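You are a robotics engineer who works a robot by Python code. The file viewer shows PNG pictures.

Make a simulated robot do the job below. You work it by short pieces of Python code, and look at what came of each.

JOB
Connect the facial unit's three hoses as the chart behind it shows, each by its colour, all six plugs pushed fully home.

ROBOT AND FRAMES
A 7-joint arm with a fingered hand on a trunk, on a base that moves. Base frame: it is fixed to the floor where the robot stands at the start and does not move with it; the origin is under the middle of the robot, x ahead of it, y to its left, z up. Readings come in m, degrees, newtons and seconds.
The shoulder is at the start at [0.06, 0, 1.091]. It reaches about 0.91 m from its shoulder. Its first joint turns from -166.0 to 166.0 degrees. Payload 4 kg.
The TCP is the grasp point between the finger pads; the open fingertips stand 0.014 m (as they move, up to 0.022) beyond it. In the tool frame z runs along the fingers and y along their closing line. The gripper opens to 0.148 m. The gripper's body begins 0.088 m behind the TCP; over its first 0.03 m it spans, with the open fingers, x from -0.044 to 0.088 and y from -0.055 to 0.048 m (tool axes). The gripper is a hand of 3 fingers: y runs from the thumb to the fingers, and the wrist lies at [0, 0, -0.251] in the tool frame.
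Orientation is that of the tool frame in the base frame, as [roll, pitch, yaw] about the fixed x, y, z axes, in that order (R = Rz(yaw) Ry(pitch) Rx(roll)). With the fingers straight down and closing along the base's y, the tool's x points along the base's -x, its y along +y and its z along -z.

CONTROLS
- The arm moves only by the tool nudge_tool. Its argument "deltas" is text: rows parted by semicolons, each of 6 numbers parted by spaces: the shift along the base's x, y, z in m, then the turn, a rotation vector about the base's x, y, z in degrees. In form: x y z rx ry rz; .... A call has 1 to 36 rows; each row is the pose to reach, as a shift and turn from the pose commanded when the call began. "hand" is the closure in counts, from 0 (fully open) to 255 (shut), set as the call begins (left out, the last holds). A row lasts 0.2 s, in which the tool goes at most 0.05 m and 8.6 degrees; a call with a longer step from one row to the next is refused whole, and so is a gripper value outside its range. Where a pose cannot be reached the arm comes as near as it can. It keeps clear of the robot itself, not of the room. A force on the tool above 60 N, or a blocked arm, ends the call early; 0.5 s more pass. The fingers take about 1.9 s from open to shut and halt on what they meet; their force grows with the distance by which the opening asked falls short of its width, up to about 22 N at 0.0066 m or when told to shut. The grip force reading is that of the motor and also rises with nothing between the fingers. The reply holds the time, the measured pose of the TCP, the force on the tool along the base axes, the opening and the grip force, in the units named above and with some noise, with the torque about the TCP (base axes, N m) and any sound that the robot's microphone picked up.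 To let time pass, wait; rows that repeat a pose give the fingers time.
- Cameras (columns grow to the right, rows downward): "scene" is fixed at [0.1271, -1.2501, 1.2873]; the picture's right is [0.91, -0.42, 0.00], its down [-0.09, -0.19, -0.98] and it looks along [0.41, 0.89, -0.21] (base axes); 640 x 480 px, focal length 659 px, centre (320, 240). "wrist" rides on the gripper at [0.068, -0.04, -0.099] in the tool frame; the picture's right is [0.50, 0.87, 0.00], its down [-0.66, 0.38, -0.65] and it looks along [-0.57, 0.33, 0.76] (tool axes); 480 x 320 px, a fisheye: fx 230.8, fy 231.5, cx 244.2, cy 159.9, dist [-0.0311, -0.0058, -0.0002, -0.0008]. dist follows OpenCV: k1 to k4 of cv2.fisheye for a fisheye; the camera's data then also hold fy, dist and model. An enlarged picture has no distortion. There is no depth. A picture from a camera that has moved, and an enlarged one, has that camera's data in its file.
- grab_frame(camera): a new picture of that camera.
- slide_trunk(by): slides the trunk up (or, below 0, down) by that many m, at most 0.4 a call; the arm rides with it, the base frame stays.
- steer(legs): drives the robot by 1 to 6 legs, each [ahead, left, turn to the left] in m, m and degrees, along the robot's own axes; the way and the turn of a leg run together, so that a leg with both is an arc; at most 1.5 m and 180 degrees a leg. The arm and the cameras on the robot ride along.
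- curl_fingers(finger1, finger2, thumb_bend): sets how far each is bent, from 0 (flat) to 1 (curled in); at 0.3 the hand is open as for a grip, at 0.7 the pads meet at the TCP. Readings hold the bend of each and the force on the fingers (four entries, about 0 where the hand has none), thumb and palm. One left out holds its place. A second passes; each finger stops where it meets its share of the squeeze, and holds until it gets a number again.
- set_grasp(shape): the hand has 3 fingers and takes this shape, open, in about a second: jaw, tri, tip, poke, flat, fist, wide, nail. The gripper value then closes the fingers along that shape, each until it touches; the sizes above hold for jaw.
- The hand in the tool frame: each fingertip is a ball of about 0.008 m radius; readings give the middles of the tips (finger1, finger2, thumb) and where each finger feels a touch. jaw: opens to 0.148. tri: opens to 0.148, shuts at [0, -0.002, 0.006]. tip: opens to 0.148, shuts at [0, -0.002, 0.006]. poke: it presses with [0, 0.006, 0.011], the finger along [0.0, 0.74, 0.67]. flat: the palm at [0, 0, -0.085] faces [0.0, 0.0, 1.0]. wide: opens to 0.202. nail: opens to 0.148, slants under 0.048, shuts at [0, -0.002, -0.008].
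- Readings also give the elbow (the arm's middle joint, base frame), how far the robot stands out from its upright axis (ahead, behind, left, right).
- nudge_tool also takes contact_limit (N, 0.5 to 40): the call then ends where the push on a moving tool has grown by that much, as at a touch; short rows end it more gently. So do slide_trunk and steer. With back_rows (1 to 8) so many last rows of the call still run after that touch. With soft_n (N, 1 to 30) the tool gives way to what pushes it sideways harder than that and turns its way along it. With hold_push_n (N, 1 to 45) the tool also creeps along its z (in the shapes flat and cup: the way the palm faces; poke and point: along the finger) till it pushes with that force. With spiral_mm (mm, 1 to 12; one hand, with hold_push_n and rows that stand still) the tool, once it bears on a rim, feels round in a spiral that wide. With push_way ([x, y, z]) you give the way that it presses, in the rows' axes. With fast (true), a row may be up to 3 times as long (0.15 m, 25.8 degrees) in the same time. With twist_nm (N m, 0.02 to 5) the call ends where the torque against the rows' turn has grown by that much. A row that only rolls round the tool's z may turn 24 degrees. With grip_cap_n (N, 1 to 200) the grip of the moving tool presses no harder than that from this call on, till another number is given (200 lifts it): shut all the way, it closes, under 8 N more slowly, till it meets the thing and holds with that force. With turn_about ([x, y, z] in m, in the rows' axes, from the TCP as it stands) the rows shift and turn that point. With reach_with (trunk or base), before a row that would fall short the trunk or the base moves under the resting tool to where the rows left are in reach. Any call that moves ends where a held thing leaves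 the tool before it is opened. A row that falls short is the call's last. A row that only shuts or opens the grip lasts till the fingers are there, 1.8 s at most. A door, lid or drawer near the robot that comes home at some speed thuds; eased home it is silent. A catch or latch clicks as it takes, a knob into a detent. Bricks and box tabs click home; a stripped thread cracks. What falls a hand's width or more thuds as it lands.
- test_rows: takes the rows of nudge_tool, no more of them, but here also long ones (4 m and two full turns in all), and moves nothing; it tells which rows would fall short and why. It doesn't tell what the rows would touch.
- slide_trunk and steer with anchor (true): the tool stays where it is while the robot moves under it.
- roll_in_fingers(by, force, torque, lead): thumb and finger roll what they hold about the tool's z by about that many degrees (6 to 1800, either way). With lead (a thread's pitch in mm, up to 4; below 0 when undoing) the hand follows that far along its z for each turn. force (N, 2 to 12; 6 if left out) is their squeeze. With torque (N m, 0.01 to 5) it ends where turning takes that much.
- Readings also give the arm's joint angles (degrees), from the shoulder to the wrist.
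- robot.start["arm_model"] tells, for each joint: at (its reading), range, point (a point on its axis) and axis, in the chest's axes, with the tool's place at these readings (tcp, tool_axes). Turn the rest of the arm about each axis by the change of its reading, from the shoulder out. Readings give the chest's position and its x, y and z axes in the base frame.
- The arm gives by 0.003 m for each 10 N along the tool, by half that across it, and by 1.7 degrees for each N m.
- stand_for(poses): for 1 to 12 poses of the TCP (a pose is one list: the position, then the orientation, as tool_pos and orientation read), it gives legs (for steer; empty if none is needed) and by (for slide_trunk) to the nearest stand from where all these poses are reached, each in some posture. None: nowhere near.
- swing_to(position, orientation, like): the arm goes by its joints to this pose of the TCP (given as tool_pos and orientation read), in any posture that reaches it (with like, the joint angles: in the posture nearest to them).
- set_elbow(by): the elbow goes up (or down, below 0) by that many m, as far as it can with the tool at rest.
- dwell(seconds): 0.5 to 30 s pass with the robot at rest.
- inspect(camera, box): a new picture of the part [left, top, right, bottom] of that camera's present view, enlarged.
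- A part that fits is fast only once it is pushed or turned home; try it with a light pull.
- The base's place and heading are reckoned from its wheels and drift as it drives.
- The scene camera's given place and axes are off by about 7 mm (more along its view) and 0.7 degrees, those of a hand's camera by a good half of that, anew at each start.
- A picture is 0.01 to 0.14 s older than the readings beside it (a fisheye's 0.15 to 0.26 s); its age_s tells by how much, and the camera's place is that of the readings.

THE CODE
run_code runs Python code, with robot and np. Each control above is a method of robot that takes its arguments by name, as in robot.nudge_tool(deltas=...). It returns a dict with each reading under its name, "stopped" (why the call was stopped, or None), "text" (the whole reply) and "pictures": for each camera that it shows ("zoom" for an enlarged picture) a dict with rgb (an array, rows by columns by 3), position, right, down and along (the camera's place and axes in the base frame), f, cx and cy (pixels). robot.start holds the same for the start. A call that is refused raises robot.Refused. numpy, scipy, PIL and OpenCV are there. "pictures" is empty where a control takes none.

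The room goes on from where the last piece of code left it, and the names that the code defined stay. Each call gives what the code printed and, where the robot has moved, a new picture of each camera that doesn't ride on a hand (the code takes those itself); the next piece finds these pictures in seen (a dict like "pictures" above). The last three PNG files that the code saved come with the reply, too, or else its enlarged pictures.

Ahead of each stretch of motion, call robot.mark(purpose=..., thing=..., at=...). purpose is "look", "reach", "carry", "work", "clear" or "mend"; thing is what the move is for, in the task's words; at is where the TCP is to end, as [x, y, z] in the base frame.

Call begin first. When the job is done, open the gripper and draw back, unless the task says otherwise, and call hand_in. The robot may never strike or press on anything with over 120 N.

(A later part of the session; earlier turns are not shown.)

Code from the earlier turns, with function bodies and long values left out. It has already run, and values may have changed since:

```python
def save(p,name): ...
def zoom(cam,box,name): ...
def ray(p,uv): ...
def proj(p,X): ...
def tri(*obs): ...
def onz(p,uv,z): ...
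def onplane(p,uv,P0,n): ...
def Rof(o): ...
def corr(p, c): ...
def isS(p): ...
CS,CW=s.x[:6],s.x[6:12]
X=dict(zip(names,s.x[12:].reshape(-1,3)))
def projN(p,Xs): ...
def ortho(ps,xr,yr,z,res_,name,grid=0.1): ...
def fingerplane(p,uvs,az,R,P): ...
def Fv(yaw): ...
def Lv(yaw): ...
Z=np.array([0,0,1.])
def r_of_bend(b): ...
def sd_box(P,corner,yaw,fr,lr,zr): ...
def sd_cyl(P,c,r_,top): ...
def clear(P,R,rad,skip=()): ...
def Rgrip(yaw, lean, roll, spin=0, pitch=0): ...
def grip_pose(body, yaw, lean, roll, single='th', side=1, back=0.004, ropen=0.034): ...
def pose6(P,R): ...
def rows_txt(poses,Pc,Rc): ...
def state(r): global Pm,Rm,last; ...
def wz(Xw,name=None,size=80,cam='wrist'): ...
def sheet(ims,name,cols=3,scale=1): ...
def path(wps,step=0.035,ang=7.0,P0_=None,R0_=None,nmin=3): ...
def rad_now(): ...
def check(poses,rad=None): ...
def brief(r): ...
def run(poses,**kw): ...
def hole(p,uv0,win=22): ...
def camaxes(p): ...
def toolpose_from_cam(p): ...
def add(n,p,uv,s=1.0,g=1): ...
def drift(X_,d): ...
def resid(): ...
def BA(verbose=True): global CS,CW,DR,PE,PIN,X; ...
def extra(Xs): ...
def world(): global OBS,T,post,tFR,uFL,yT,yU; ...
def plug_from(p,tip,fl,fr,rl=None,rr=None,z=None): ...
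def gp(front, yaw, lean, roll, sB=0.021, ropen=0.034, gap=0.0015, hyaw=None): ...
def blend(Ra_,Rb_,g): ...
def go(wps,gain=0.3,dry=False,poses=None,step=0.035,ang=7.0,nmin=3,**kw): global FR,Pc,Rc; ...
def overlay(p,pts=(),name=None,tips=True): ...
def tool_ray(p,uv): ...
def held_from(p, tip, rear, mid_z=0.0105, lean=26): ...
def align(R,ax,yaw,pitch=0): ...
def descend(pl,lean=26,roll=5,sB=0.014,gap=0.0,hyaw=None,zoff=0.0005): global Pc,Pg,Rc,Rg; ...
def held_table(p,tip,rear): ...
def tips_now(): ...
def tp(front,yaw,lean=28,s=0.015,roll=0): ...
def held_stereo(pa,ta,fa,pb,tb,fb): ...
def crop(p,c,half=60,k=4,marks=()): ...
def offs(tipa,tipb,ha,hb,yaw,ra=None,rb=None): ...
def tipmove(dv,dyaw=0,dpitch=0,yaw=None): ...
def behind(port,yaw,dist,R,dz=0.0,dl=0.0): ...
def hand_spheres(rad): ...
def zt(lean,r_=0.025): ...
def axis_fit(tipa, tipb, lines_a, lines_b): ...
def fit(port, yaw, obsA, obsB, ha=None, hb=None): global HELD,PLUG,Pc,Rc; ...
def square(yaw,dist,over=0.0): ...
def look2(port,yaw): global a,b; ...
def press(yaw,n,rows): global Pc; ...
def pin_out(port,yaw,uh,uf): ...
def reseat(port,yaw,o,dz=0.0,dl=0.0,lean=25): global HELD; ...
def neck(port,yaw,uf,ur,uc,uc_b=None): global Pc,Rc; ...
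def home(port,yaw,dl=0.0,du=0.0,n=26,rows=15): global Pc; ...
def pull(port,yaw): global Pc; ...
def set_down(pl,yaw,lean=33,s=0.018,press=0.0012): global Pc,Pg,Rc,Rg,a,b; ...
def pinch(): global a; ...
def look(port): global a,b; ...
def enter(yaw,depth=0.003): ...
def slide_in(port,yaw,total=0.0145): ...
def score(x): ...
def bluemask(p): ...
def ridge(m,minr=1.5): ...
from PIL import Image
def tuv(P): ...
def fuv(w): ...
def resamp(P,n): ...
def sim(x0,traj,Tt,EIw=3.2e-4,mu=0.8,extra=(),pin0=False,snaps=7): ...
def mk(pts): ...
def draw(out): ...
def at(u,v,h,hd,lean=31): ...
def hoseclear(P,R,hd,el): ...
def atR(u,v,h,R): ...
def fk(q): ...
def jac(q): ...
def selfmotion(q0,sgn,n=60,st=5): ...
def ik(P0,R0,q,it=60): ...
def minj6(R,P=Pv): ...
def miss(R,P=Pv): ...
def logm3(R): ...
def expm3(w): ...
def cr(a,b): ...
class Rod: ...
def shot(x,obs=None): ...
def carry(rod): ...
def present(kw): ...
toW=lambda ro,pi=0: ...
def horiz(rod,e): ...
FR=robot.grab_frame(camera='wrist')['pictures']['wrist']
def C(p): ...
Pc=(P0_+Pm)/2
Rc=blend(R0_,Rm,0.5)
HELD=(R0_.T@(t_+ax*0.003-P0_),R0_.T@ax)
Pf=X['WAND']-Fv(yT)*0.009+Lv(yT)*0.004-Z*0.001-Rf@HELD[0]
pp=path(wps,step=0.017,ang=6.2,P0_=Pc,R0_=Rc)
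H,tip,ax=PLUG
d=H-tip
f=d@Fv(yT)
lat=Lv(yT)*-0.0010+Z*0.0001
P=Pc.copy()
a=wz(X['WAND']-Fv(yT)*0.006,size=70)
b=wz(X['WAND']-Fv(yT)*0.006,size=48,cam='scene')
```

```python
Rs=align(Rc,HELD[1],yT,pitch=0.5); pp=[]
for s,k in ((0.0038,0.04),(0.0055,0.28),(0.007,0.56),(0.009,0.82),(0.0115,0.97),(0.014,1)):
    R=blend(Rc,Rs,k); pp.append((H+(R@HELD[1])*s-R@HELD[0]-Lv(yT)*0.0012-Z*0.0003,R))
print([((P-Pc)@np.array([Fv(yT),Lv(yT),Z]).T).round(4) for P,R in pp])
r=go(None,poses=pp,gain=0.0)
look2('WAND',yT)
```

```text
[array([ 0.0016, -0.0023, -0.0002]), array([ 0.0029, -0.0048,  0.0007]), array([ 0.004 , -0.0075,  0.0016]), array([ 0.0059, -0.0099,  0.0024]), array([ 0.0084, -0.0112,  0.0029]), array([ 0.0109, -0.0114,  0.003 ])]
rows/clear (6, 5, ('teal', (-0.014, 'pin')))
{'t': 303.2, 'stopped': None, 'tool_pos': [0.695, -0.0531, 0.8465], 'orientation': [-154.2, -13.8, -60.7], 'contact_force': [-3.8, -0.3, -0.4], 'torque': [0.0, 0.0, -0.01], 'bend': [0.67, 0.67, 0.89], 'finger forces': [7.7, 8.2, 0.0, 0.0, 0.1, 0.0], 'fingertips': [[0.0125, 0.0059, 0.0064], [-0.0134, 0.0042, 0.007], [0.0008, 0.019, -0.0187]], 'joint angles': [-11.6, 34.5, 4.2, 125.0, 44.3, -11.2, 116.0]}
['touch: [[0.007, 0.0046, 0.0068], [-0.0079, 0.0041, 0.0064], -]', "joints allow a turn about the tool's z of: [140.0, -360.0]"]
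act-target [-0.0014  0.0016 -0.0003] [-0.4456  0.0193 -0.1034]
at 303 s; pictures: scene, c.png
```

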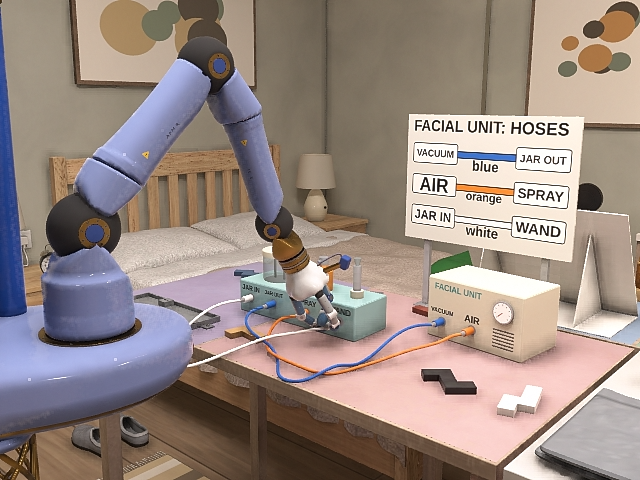

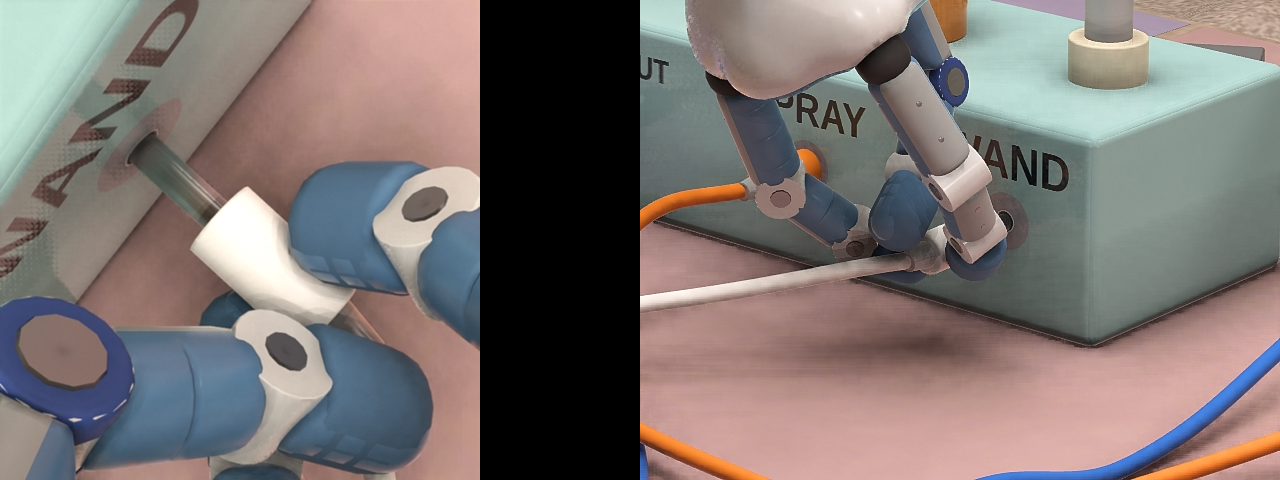

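```python
sheet([crop(a,(240,230),130,3),crop(b,(310,245),90,4)],'c.png',2)
q=corr(a,CW); B_=np.array([Fv(yT),Lv(yT),Z]).T; z=X['WAND'][2]
h_=onz(q,(143,150),z)
for uv in [(219,217),(327,314)]: print((onz(q,uv,z)-h_)@B_)
print(last['contact_force'], np.array(last['contact_force'])@B_)
```

```text
[-0.0177 -0.0003  0.    ]
[-0.043  -0.0006  0.    ]
[-3.8, -0.3, -0.4] [-3.5589  1.3654 -0.4   ]
at 303 s; pictures: c.png
```

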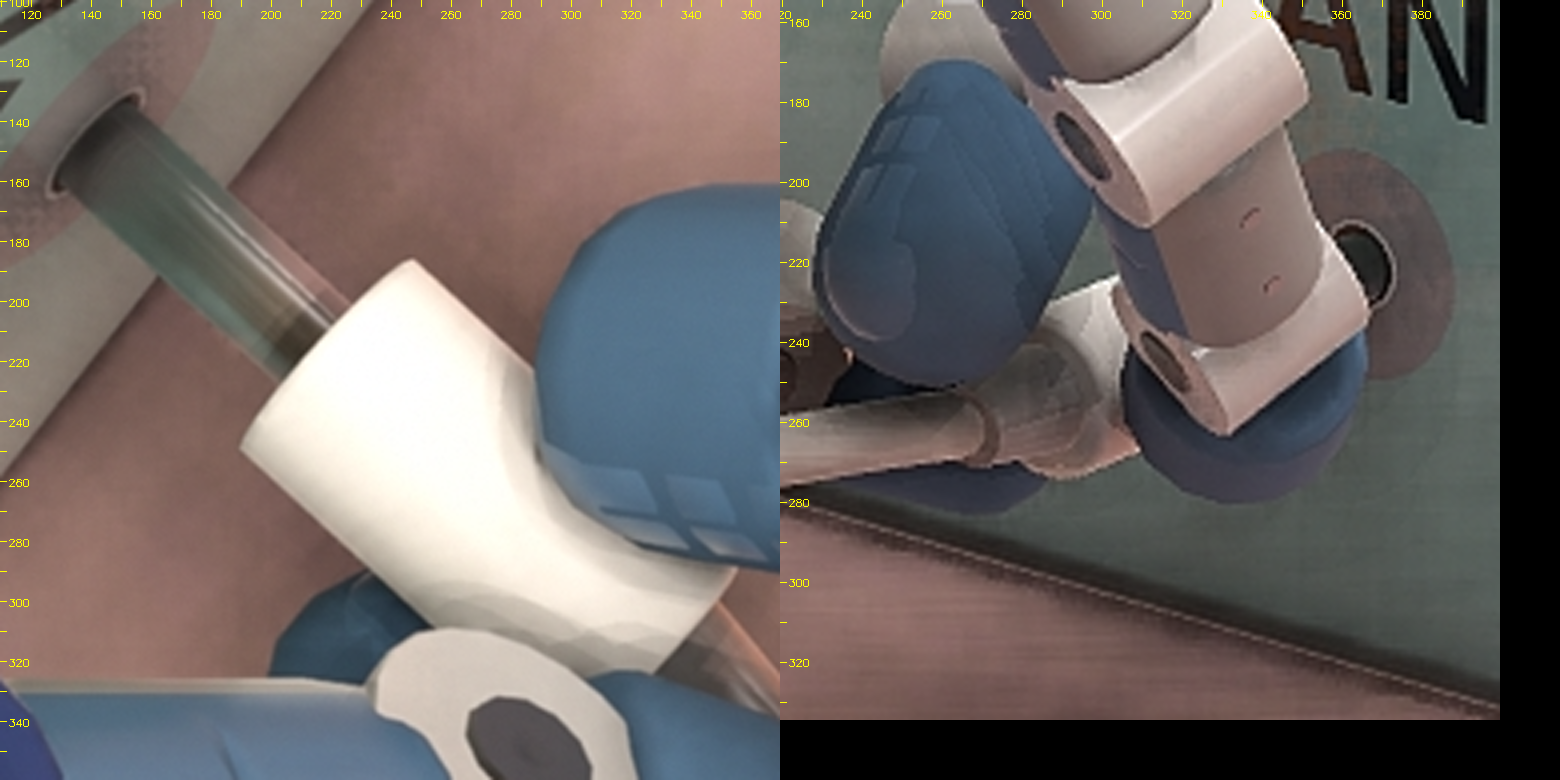

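```python
P=Pc.copy()
r=go(None,poses=[(P+Fv(yT)*f+Lv(yT)*0.0006*min(1,f/0.005),Rc) for f in (0.002,0.005,0.0075,0.0088)],gain=0.0)
look2('WAND',yT); sheet([crop(a,(200,200),120,3),b],'c.png',2); print(np.array(last['contact_force'])@B_)
```

```text
rows/clear (4, 3, ('teal', (-0.0228, 'pin')))
{'t': 304.3, 'stopped': None, 'tool_pos': [0.7021, -0.0493, 0.8479], 'orientation': [-154.2, -13.8, -60.7], 'contact_force': [-5.4, -2.7, -0.9], 'torque': [-0.01, 0.04, 0.02], 'bend': [0.67, 0.66, 0.9], 'finger forces': [7.9, 8.2, 0.0, 0.0, 0.0, 0.0], 'fingertips': [[0.0124, 0.0059, 0.0068], [-0.0129, 0.0051, 0.0066], [0.0008, 0.019, -0.0187]], 'joint angles': [-13.8, 34.9, 2.0, 123.3, 46.2, -9.6, 115.0]}
['touch: [[0.0073, 0.0057, 0.0064], [-0.008, 0.0061, 0.0054], -]', "joints allow a turn about the tool's z of: [140.0, -360.0]"]
act-target [-0.0023  0.001   0.0017] [-0.3936 -0.0135 -0.133 ]
[-6.0363 -0.1118 -0.9   ]
at 304 s; pictures: scene, c.png
```

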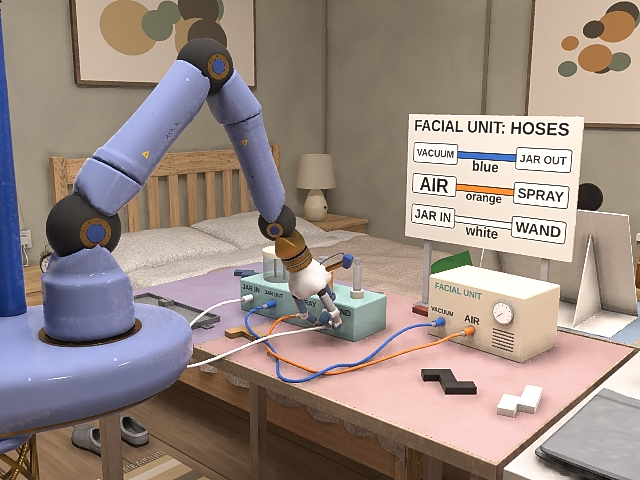

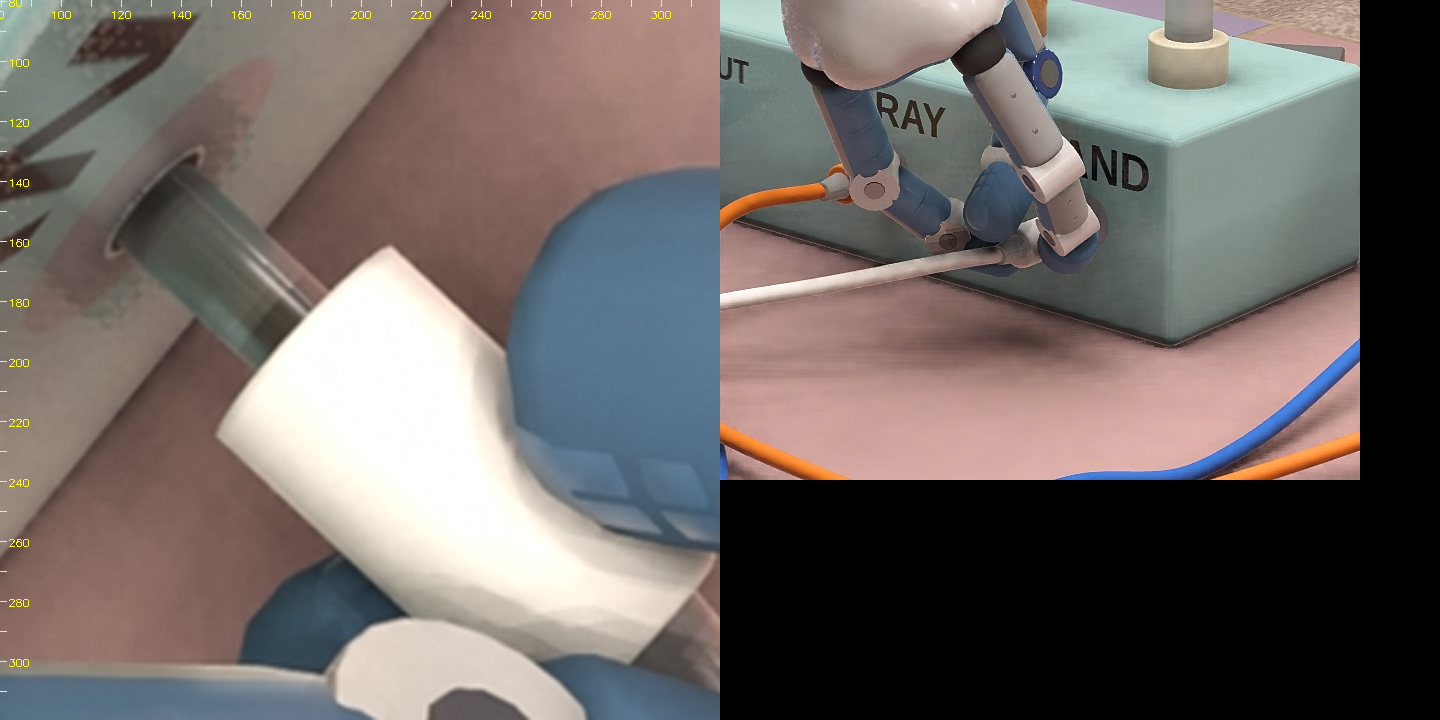

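```python
o=pin_out('WAND',yT,(132,147),(181,193))
Pc=(Pm+toolpose_from_cam(a)[0])/2+Fv(yT)*0.002
r=reseat('WAND',yT,o-0.002,dz=-0.002,dl=0.0008,lean=25)
sheet([crop(a,(280,280),120,3),b],'c.png',2)
```

```text
pin out 0.0118
[-0.0163 -0.0032 -0.0028]
rows/clear (5, 0, ('teal', (0.0157, 'th_1')))
{'t': 306.9, 'stopped': None, 'tool_pos': [0.6903, -0.0586, 0.8437], 'orientation': [-155.2, -0.3, -64.5], 'contact_force': [-0.7, 0.1, 0.5], 'torque': [-0.01, 0.0, -0.04], 'bend': [0.62, 0.62, 0.89], 'finger forces': [0.1, 0.0, 0.0, 0.1, 0.1, 0.0], 'fingertips': [[0.0199, 0.0119, 0.0066], [-0.0199, 0.0112, 0.0061], [-0.0001, 0.0186, -0.0172]], 'joint angles': [4.4, 35.5, 14.7, 122.4, 42.0, -0.9, 118.0]}
["joints allow a turn about the tool's z of: [100.0, -360.0]"]
act-target [-0.0001  0.0003 -0.0015] [-0.3409  0.065  -0.0281]
at 307 s; pictures: scene, c.png
```

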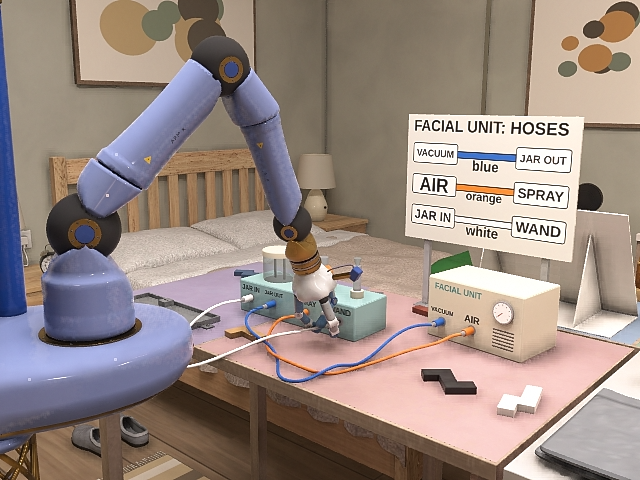

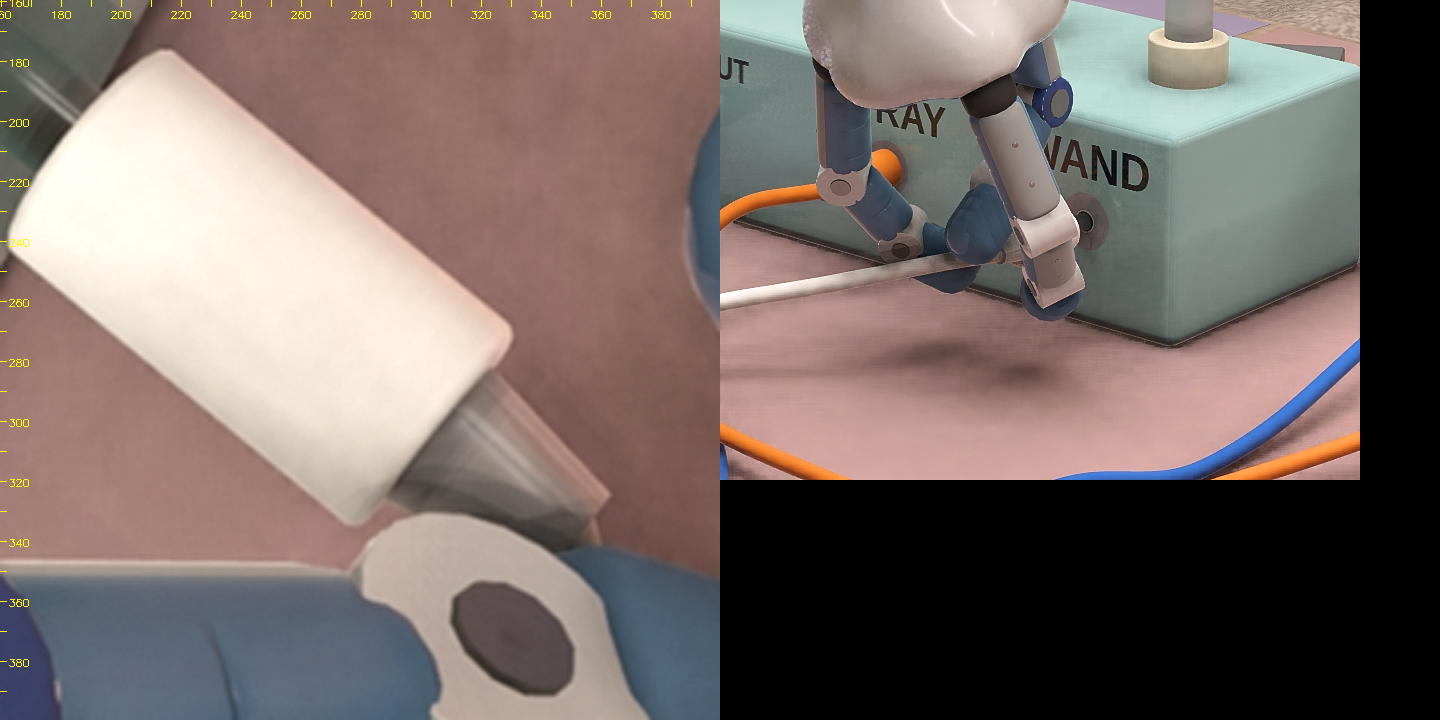

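```python
out=neck('WAND',yT,(188.5,209),(304,302.5),(350,341),(279,257))
print(robot.test_rows(deltas=rows_txt([(Pc+Fv(yT)*s,Rc) for s in (0.005,0.01,0.02,0.028)],Pc,Rc))['text'])
robot.mark(purpose='work',thing='push the white plug home in WAND',at=list(Pc+Fv(yT)*0.013))
r=home('WAND',yT,dl=0.0006,du=0.0013,rows=14)
```

```text
cone end rel. port [-0.0482  0.0008 -0.0008] [0.0008, 0.0008]
[-0.0118  0.0007 -0.0003] [-0.0013 -0.0242  0.0177]
[-0.038   0.0012 -0.0006] [-0.0019 -0.0002  0.007 ]
[-0.0486  0.0017 -0.0008] [-0.0023  0.0094  0.0027]
every row is in reach
fingertips at the last pose, as now bent (base frame): [[0.718, -0.069, 0.833], [0.701, -0.032, 0.833], [0.694, -0.058, 0.852]]
{'t': 308.2, 'stopped': None, 'tool_pos': [0.69, -0.0587, 0.8432], 'orientation': [-155.2, -0.3, -64.6], 'contact_force': [-3.1, -1.8, 0.7], 'torque': [0.01, 0.0, -0.01], 'bend': [0.7, 0.7, 0.93], 'finger forces': [5.2, 3.7, 0.0, 0.0, 0.0, 0.0], 'fingertips': [[0.0088, 0.0041, 0.0031], [-0.0097, 0.0033, 0.0028], [-0.001, 0.0184, -0.0198]], 'joint angles': [4.5, 35.6, 14.8, 122.5, 42.0, -1.0, 118.0]}
['mean force: [-1.72, -0.36, -0.29]', 'touch: [[0.0039, 0.0025, 0.0022], [-0.0051, 0.0023, 0.003], -]']
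rows/clear (14, 0, ('teal', (0.0252, 'th_1')))
{'t': 311.3, 'stopped': None, 'tool_pos': [0.7089, -0.0505, 0.8452], 'orientation': [-155.8, -0.2, -64.6], 'contact_force': [-19.3, -11.2, 0.2], 'torque': [-0.06, 0.12, 0.0], 'bend': [0.68, 0.68, 0.89], 'finger forces': [13.1, 12.0, 0.0, 0.0, 0.0, 0.1], 'fingertips': [[0.0088, 0.0111, 0.0042], [-0.0101, 0.0108, 0.004], [-0.0001, 0.0195, -0.0191]], 'joint angles': [-3.1, 36.7, 7.3, 117.6, 43.3, 3.7, 119.6]}
['mean force: [-15.7, -7.95, -0.05]', 'touch: [[0.005, 0.0069, 0.0039], [-0.0061, 0.0066, 0.0045], -]', "joints allow a turn about the tool's z of: [90.0, -360.0]", 'heard: snap']
act-target [ 0.0177  0.0079 -0.0014] [-0.4311  0.5772 -0.0923]
went [ 0.0194  0.0001 -0.0001]
at 311 s; pictures: scene, c.png
```

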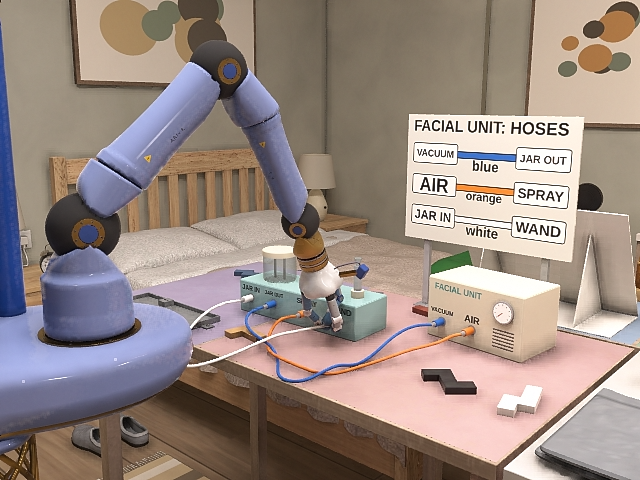

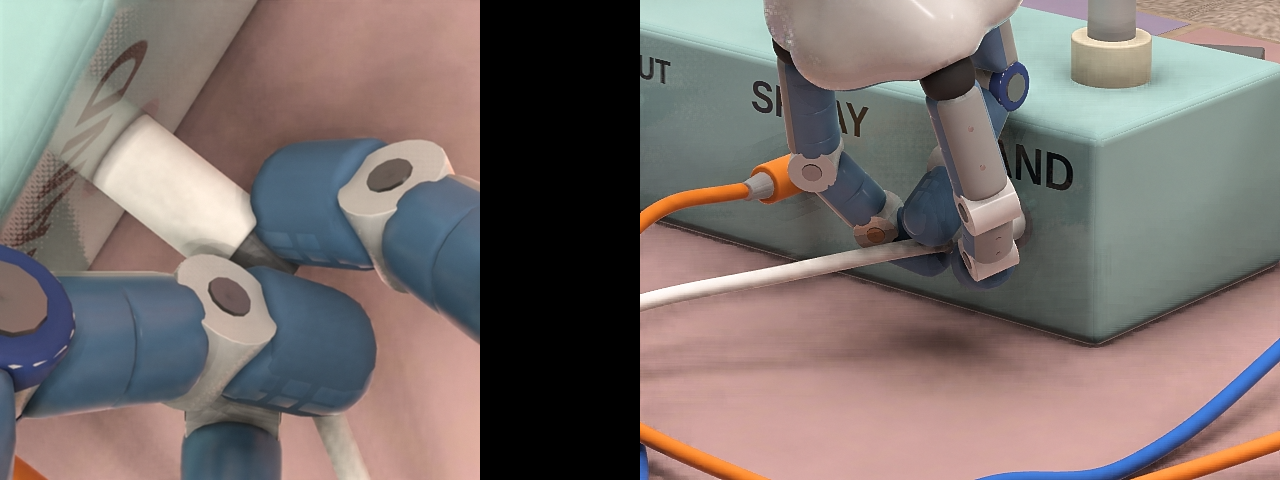

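```python
f=-np.array(last['contact_force'])@Fv(yT); d=(f+2.5)*0.00072+0.001
robot.mark(purpose='work',thing='light pull on the plug in WAND',at=list(Pc-Fv(yT)*0.009))
r=go(None,poses=[(Pc-Fv(yT)*d*k,Rc) for k in (0.35,0.7,0.9,1.0)])
Pc=(Pm+toolpose_from_cam(FR)[0])/2; print('pull',np.array(r['contact_force'])@Fv(yT)); look2('WAND',yT)
```

```text
rows/clear (4, 0, ('teal', (0.014, 'th_1')))
{'t': 312.5, 'stopped': None, 'tool_pos': [0.7014, -0.0535, 0.8414], 'orientation': [-155.2, -0.4, -64.5], 'contact_force': [3.0, 1.3, -2.9], 'torque': [-0.02, -0.01, 0.01], 'bend': [0.7, 0.7, 0.93], 'finger forces': [5.7, 6.1, 0.0, 0.1, 0.0, 0.1], 'fingertips': [[0.0097, 0.0022, 0.0027], [-0.0098, 0.0018, 0.0037], [0.0, 0.0196, -0.021]], 'joint angles': [1.6, 36.2, 12.2, 120.3, 43.1, 0.5, 117.9]}
['touch: [[0.0039, 0.0002, 0.002], [-0.0053, 0.0004, 0.0034], -]', "joints allow a turn about the tool's z of: [170.0, -360.0]"]
act-target [ 0.0098  0.0047 -0.0031] [ 0.0956 -0.5793  0.0735]
pull 3.267411545996451
at 312 s; pictures: scene, c.png
```

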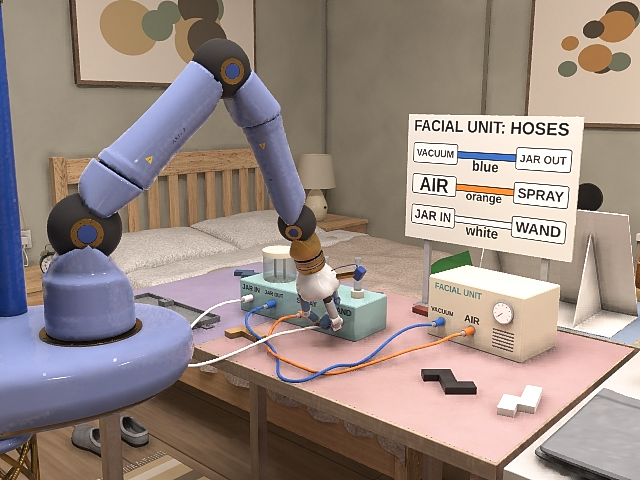

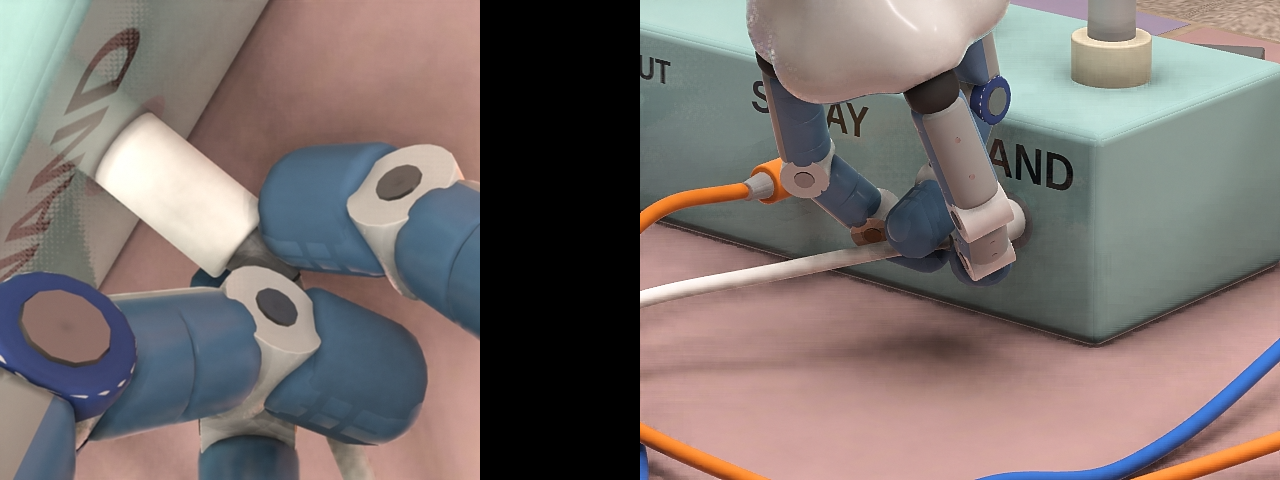

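```python
HELD=None
Pe=np.array([0.60,-0.10,1.06]); Re=Rgrip(yT,12,0,90)
w1=[(Pc+Z*0.03-Fv(yT)*0.015,Rc),(Pc+Z*0.11-Fv(yT)*0.06,Rc)]
p1=path(w1,step=0.04,P0_=Pc,R0_=Rc); p2=path([(Pe,Re)],step=0.025,P0_=p1[-1][0],R0_=Rc)
tx=robot.test_rows(deltas=rows_txt(p1+p2,Pc,Rc))['text']; print(tx)
if tx.startswith('every'):
    robot.mark(purpose='clear',thing='white hose plug in WAND',at=list(Pe))
    r=robot.curl_fingers(finger1=0.615,finger2=0.615); state(r)
    r=go(None,poses=p1)
    r=go([(Pe,Re)],step=0.025,hand=0)
z1=zoom('scene',[230,275,300,327],'x.png'); z2=zoom('scene',[285,290,365,350],'x.png'); z3=zoom('scene',[415,300,490,356],'x.png'); z4=zoom('scene',[400,105,600,255],'x.png')
sheet([z1,z2,z3,z4],'c.png',2)
Image.fromarray(FR['rgb']).resize((1200,800),Image.LANCZOS).save('w.png')
```

```text
every row is in reach
fingertips at the last pose, as now bent (base frame): [[0.6, -0.109, 1.059], [0.592, -0.091, 1.06], [0.576, -0.11, 1.079]]
rows/clear (6, 0, ('teal', (0.025, 'th_1')))
{'t': 315.5, 'stopped': None, 'tool_pos': [0.6477, -0.0804, 0.9548], 'orientation': [-155.1, -0.4, -64.6], 'contact_force': [0.2, -0.5, 0.8], 'torque': [0.01, -0.03, 0.01], 'bend': [0.61, 0.61, 0.88], 'finger forces': [0.0, 0.1, 0.1, 0.0, 0.0, 0.0], 'fingertips': [[0.0222, 0.0125, 0.0054], [-0.0221, 0.0114, 0.0061], [0.0002, 0.0199, -0.0197]], 'joint angles': [-11.5, 12.9, -6.3, 130.1, 35.4, 16.3, 127.6]}
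["joints allow a turn about the tool's z of: [70.0, -360.0]"]
act-target [ 0.0007 -0.0011  0.003 ] [ 0.0395 -0.0616 -0.0951]
rows/clear (7, 0, ('teal', (0.1178, 'f2_tip')))
{'t': 317.4, 'stopped': None, 'tool_pos': [0.5971, -0.0989, 1.062], 'orientation': [-168.2, 0.1, -64.5], 'contact_force': [0.2, -0.4, 0.4], 'torque': [-0.01, 0.01, 0.02], 'bend': [0.3, 0.3, 0.3], 'finger forces': [0.1, 0.0, 0.1, 0.1, 0.1, 0.0], 'fingertips': [[0.0702, 0.0412, 0.006], [-0.0714, 0.0413, 0.0062], [-0.0002, -0.0829, 0.0059]], 'joint angles': [-21.9, -0.3, -15.7, 120.0, 5.2, 49.2, 157.3]}
["joints allow a turn about the tool's z of: [10.0, -330.0]"]
act-target [-0.0023  0.0002  0.0022] [ 0.0526  0.1385 -0.0317]
at 317 s; pictures: scene, x.png, c.png, w.png
```

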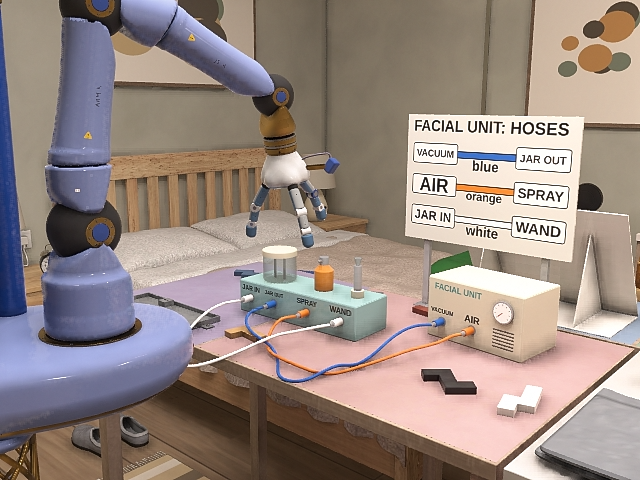

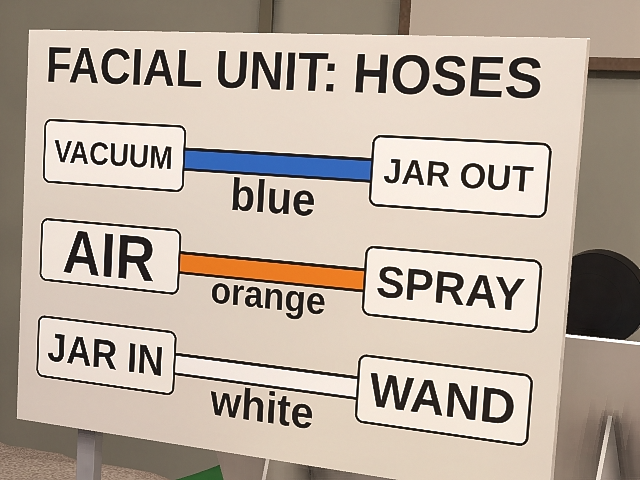

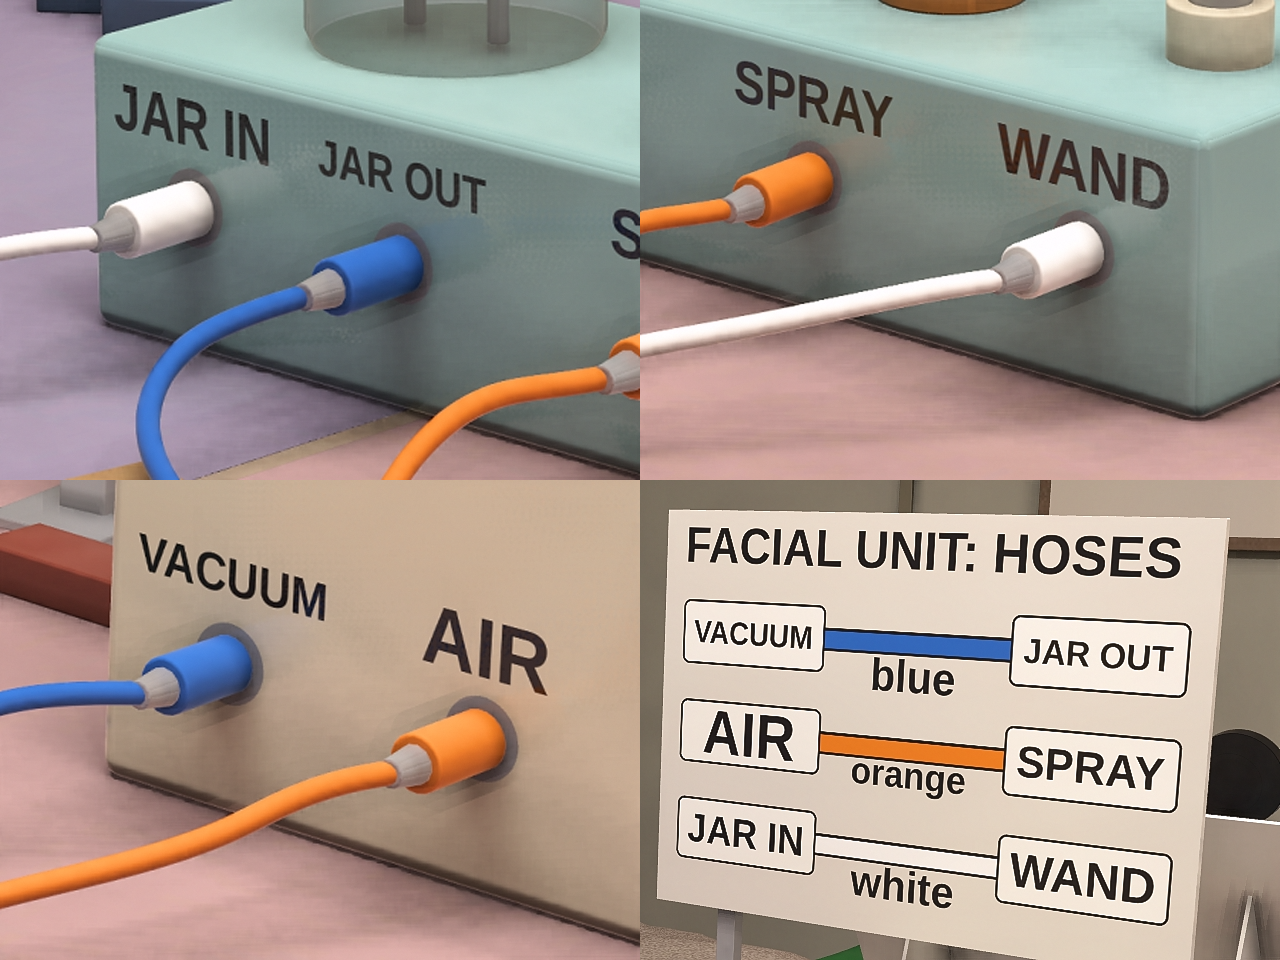

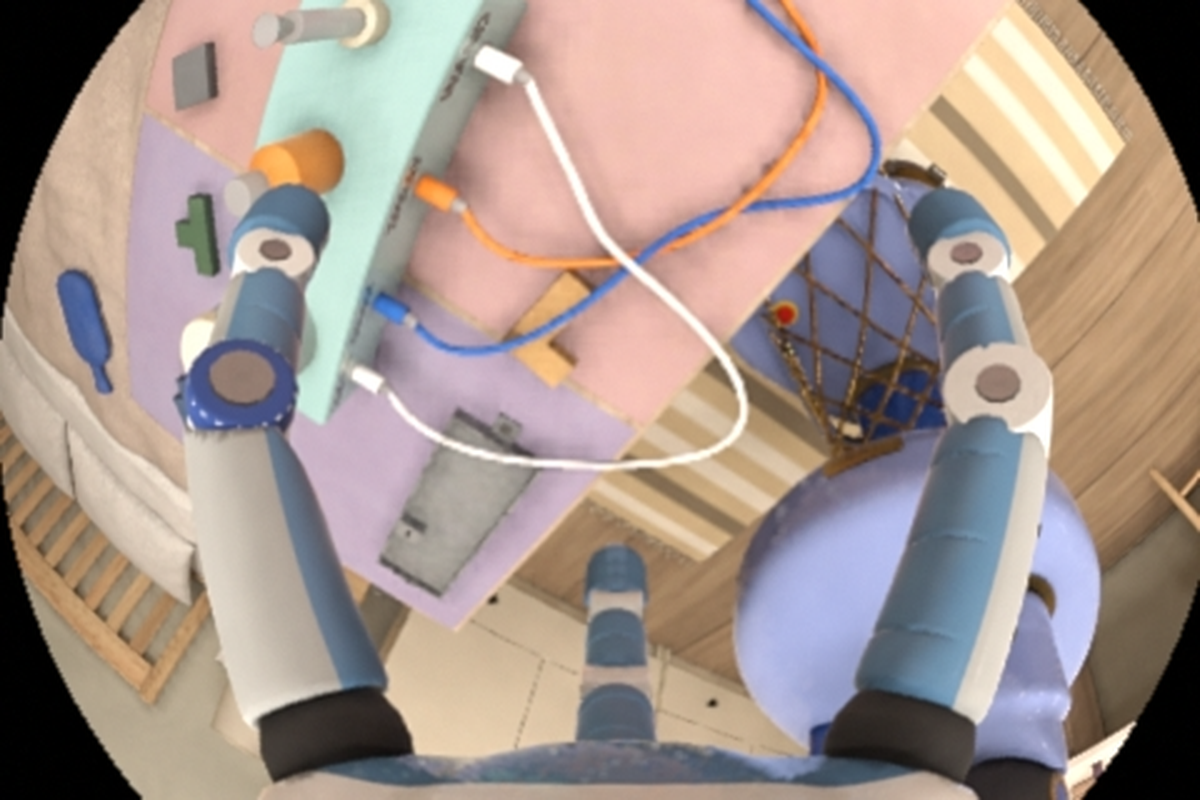

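```python
from PIL import Image
r = robot.grab_frame(camera="scene")
a = robot.start['pictures']['scene']['rgb']; b = r['pictures']['scene']['rgb']
Image.fromarray(np.hstack([a,b]).astype(np.uint8)).save('/tmp/final_cmp.png')
w = robot.grab_frame(camera="wrist")
Image.fromarray(w['pictures']['wrist']['rgb'].astype(np.uint8)).resize((960,640)).save('/tmp/final_wrist.png')
print(r['text'])
```

```text
taken
at 317 s; pictures: final_cmp.png, final_wrist.png
```

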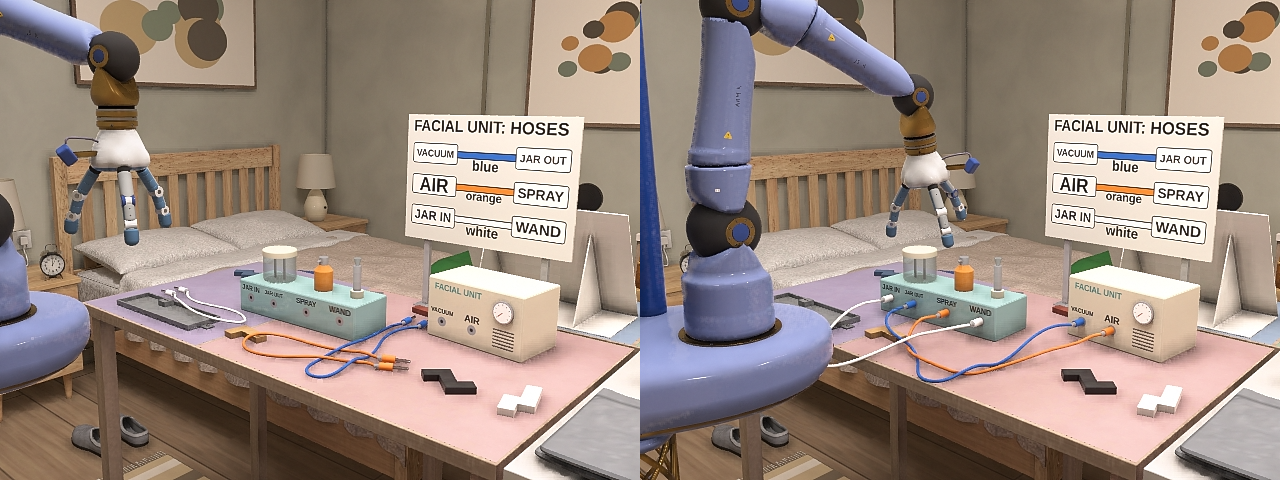

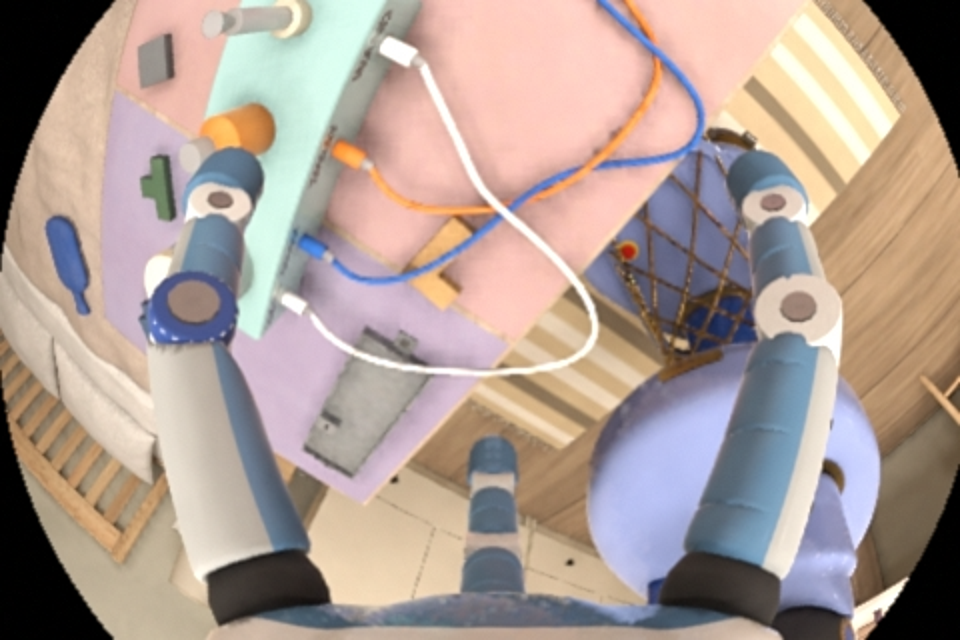

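Request:
hand_in()

```text
Handed in.
```

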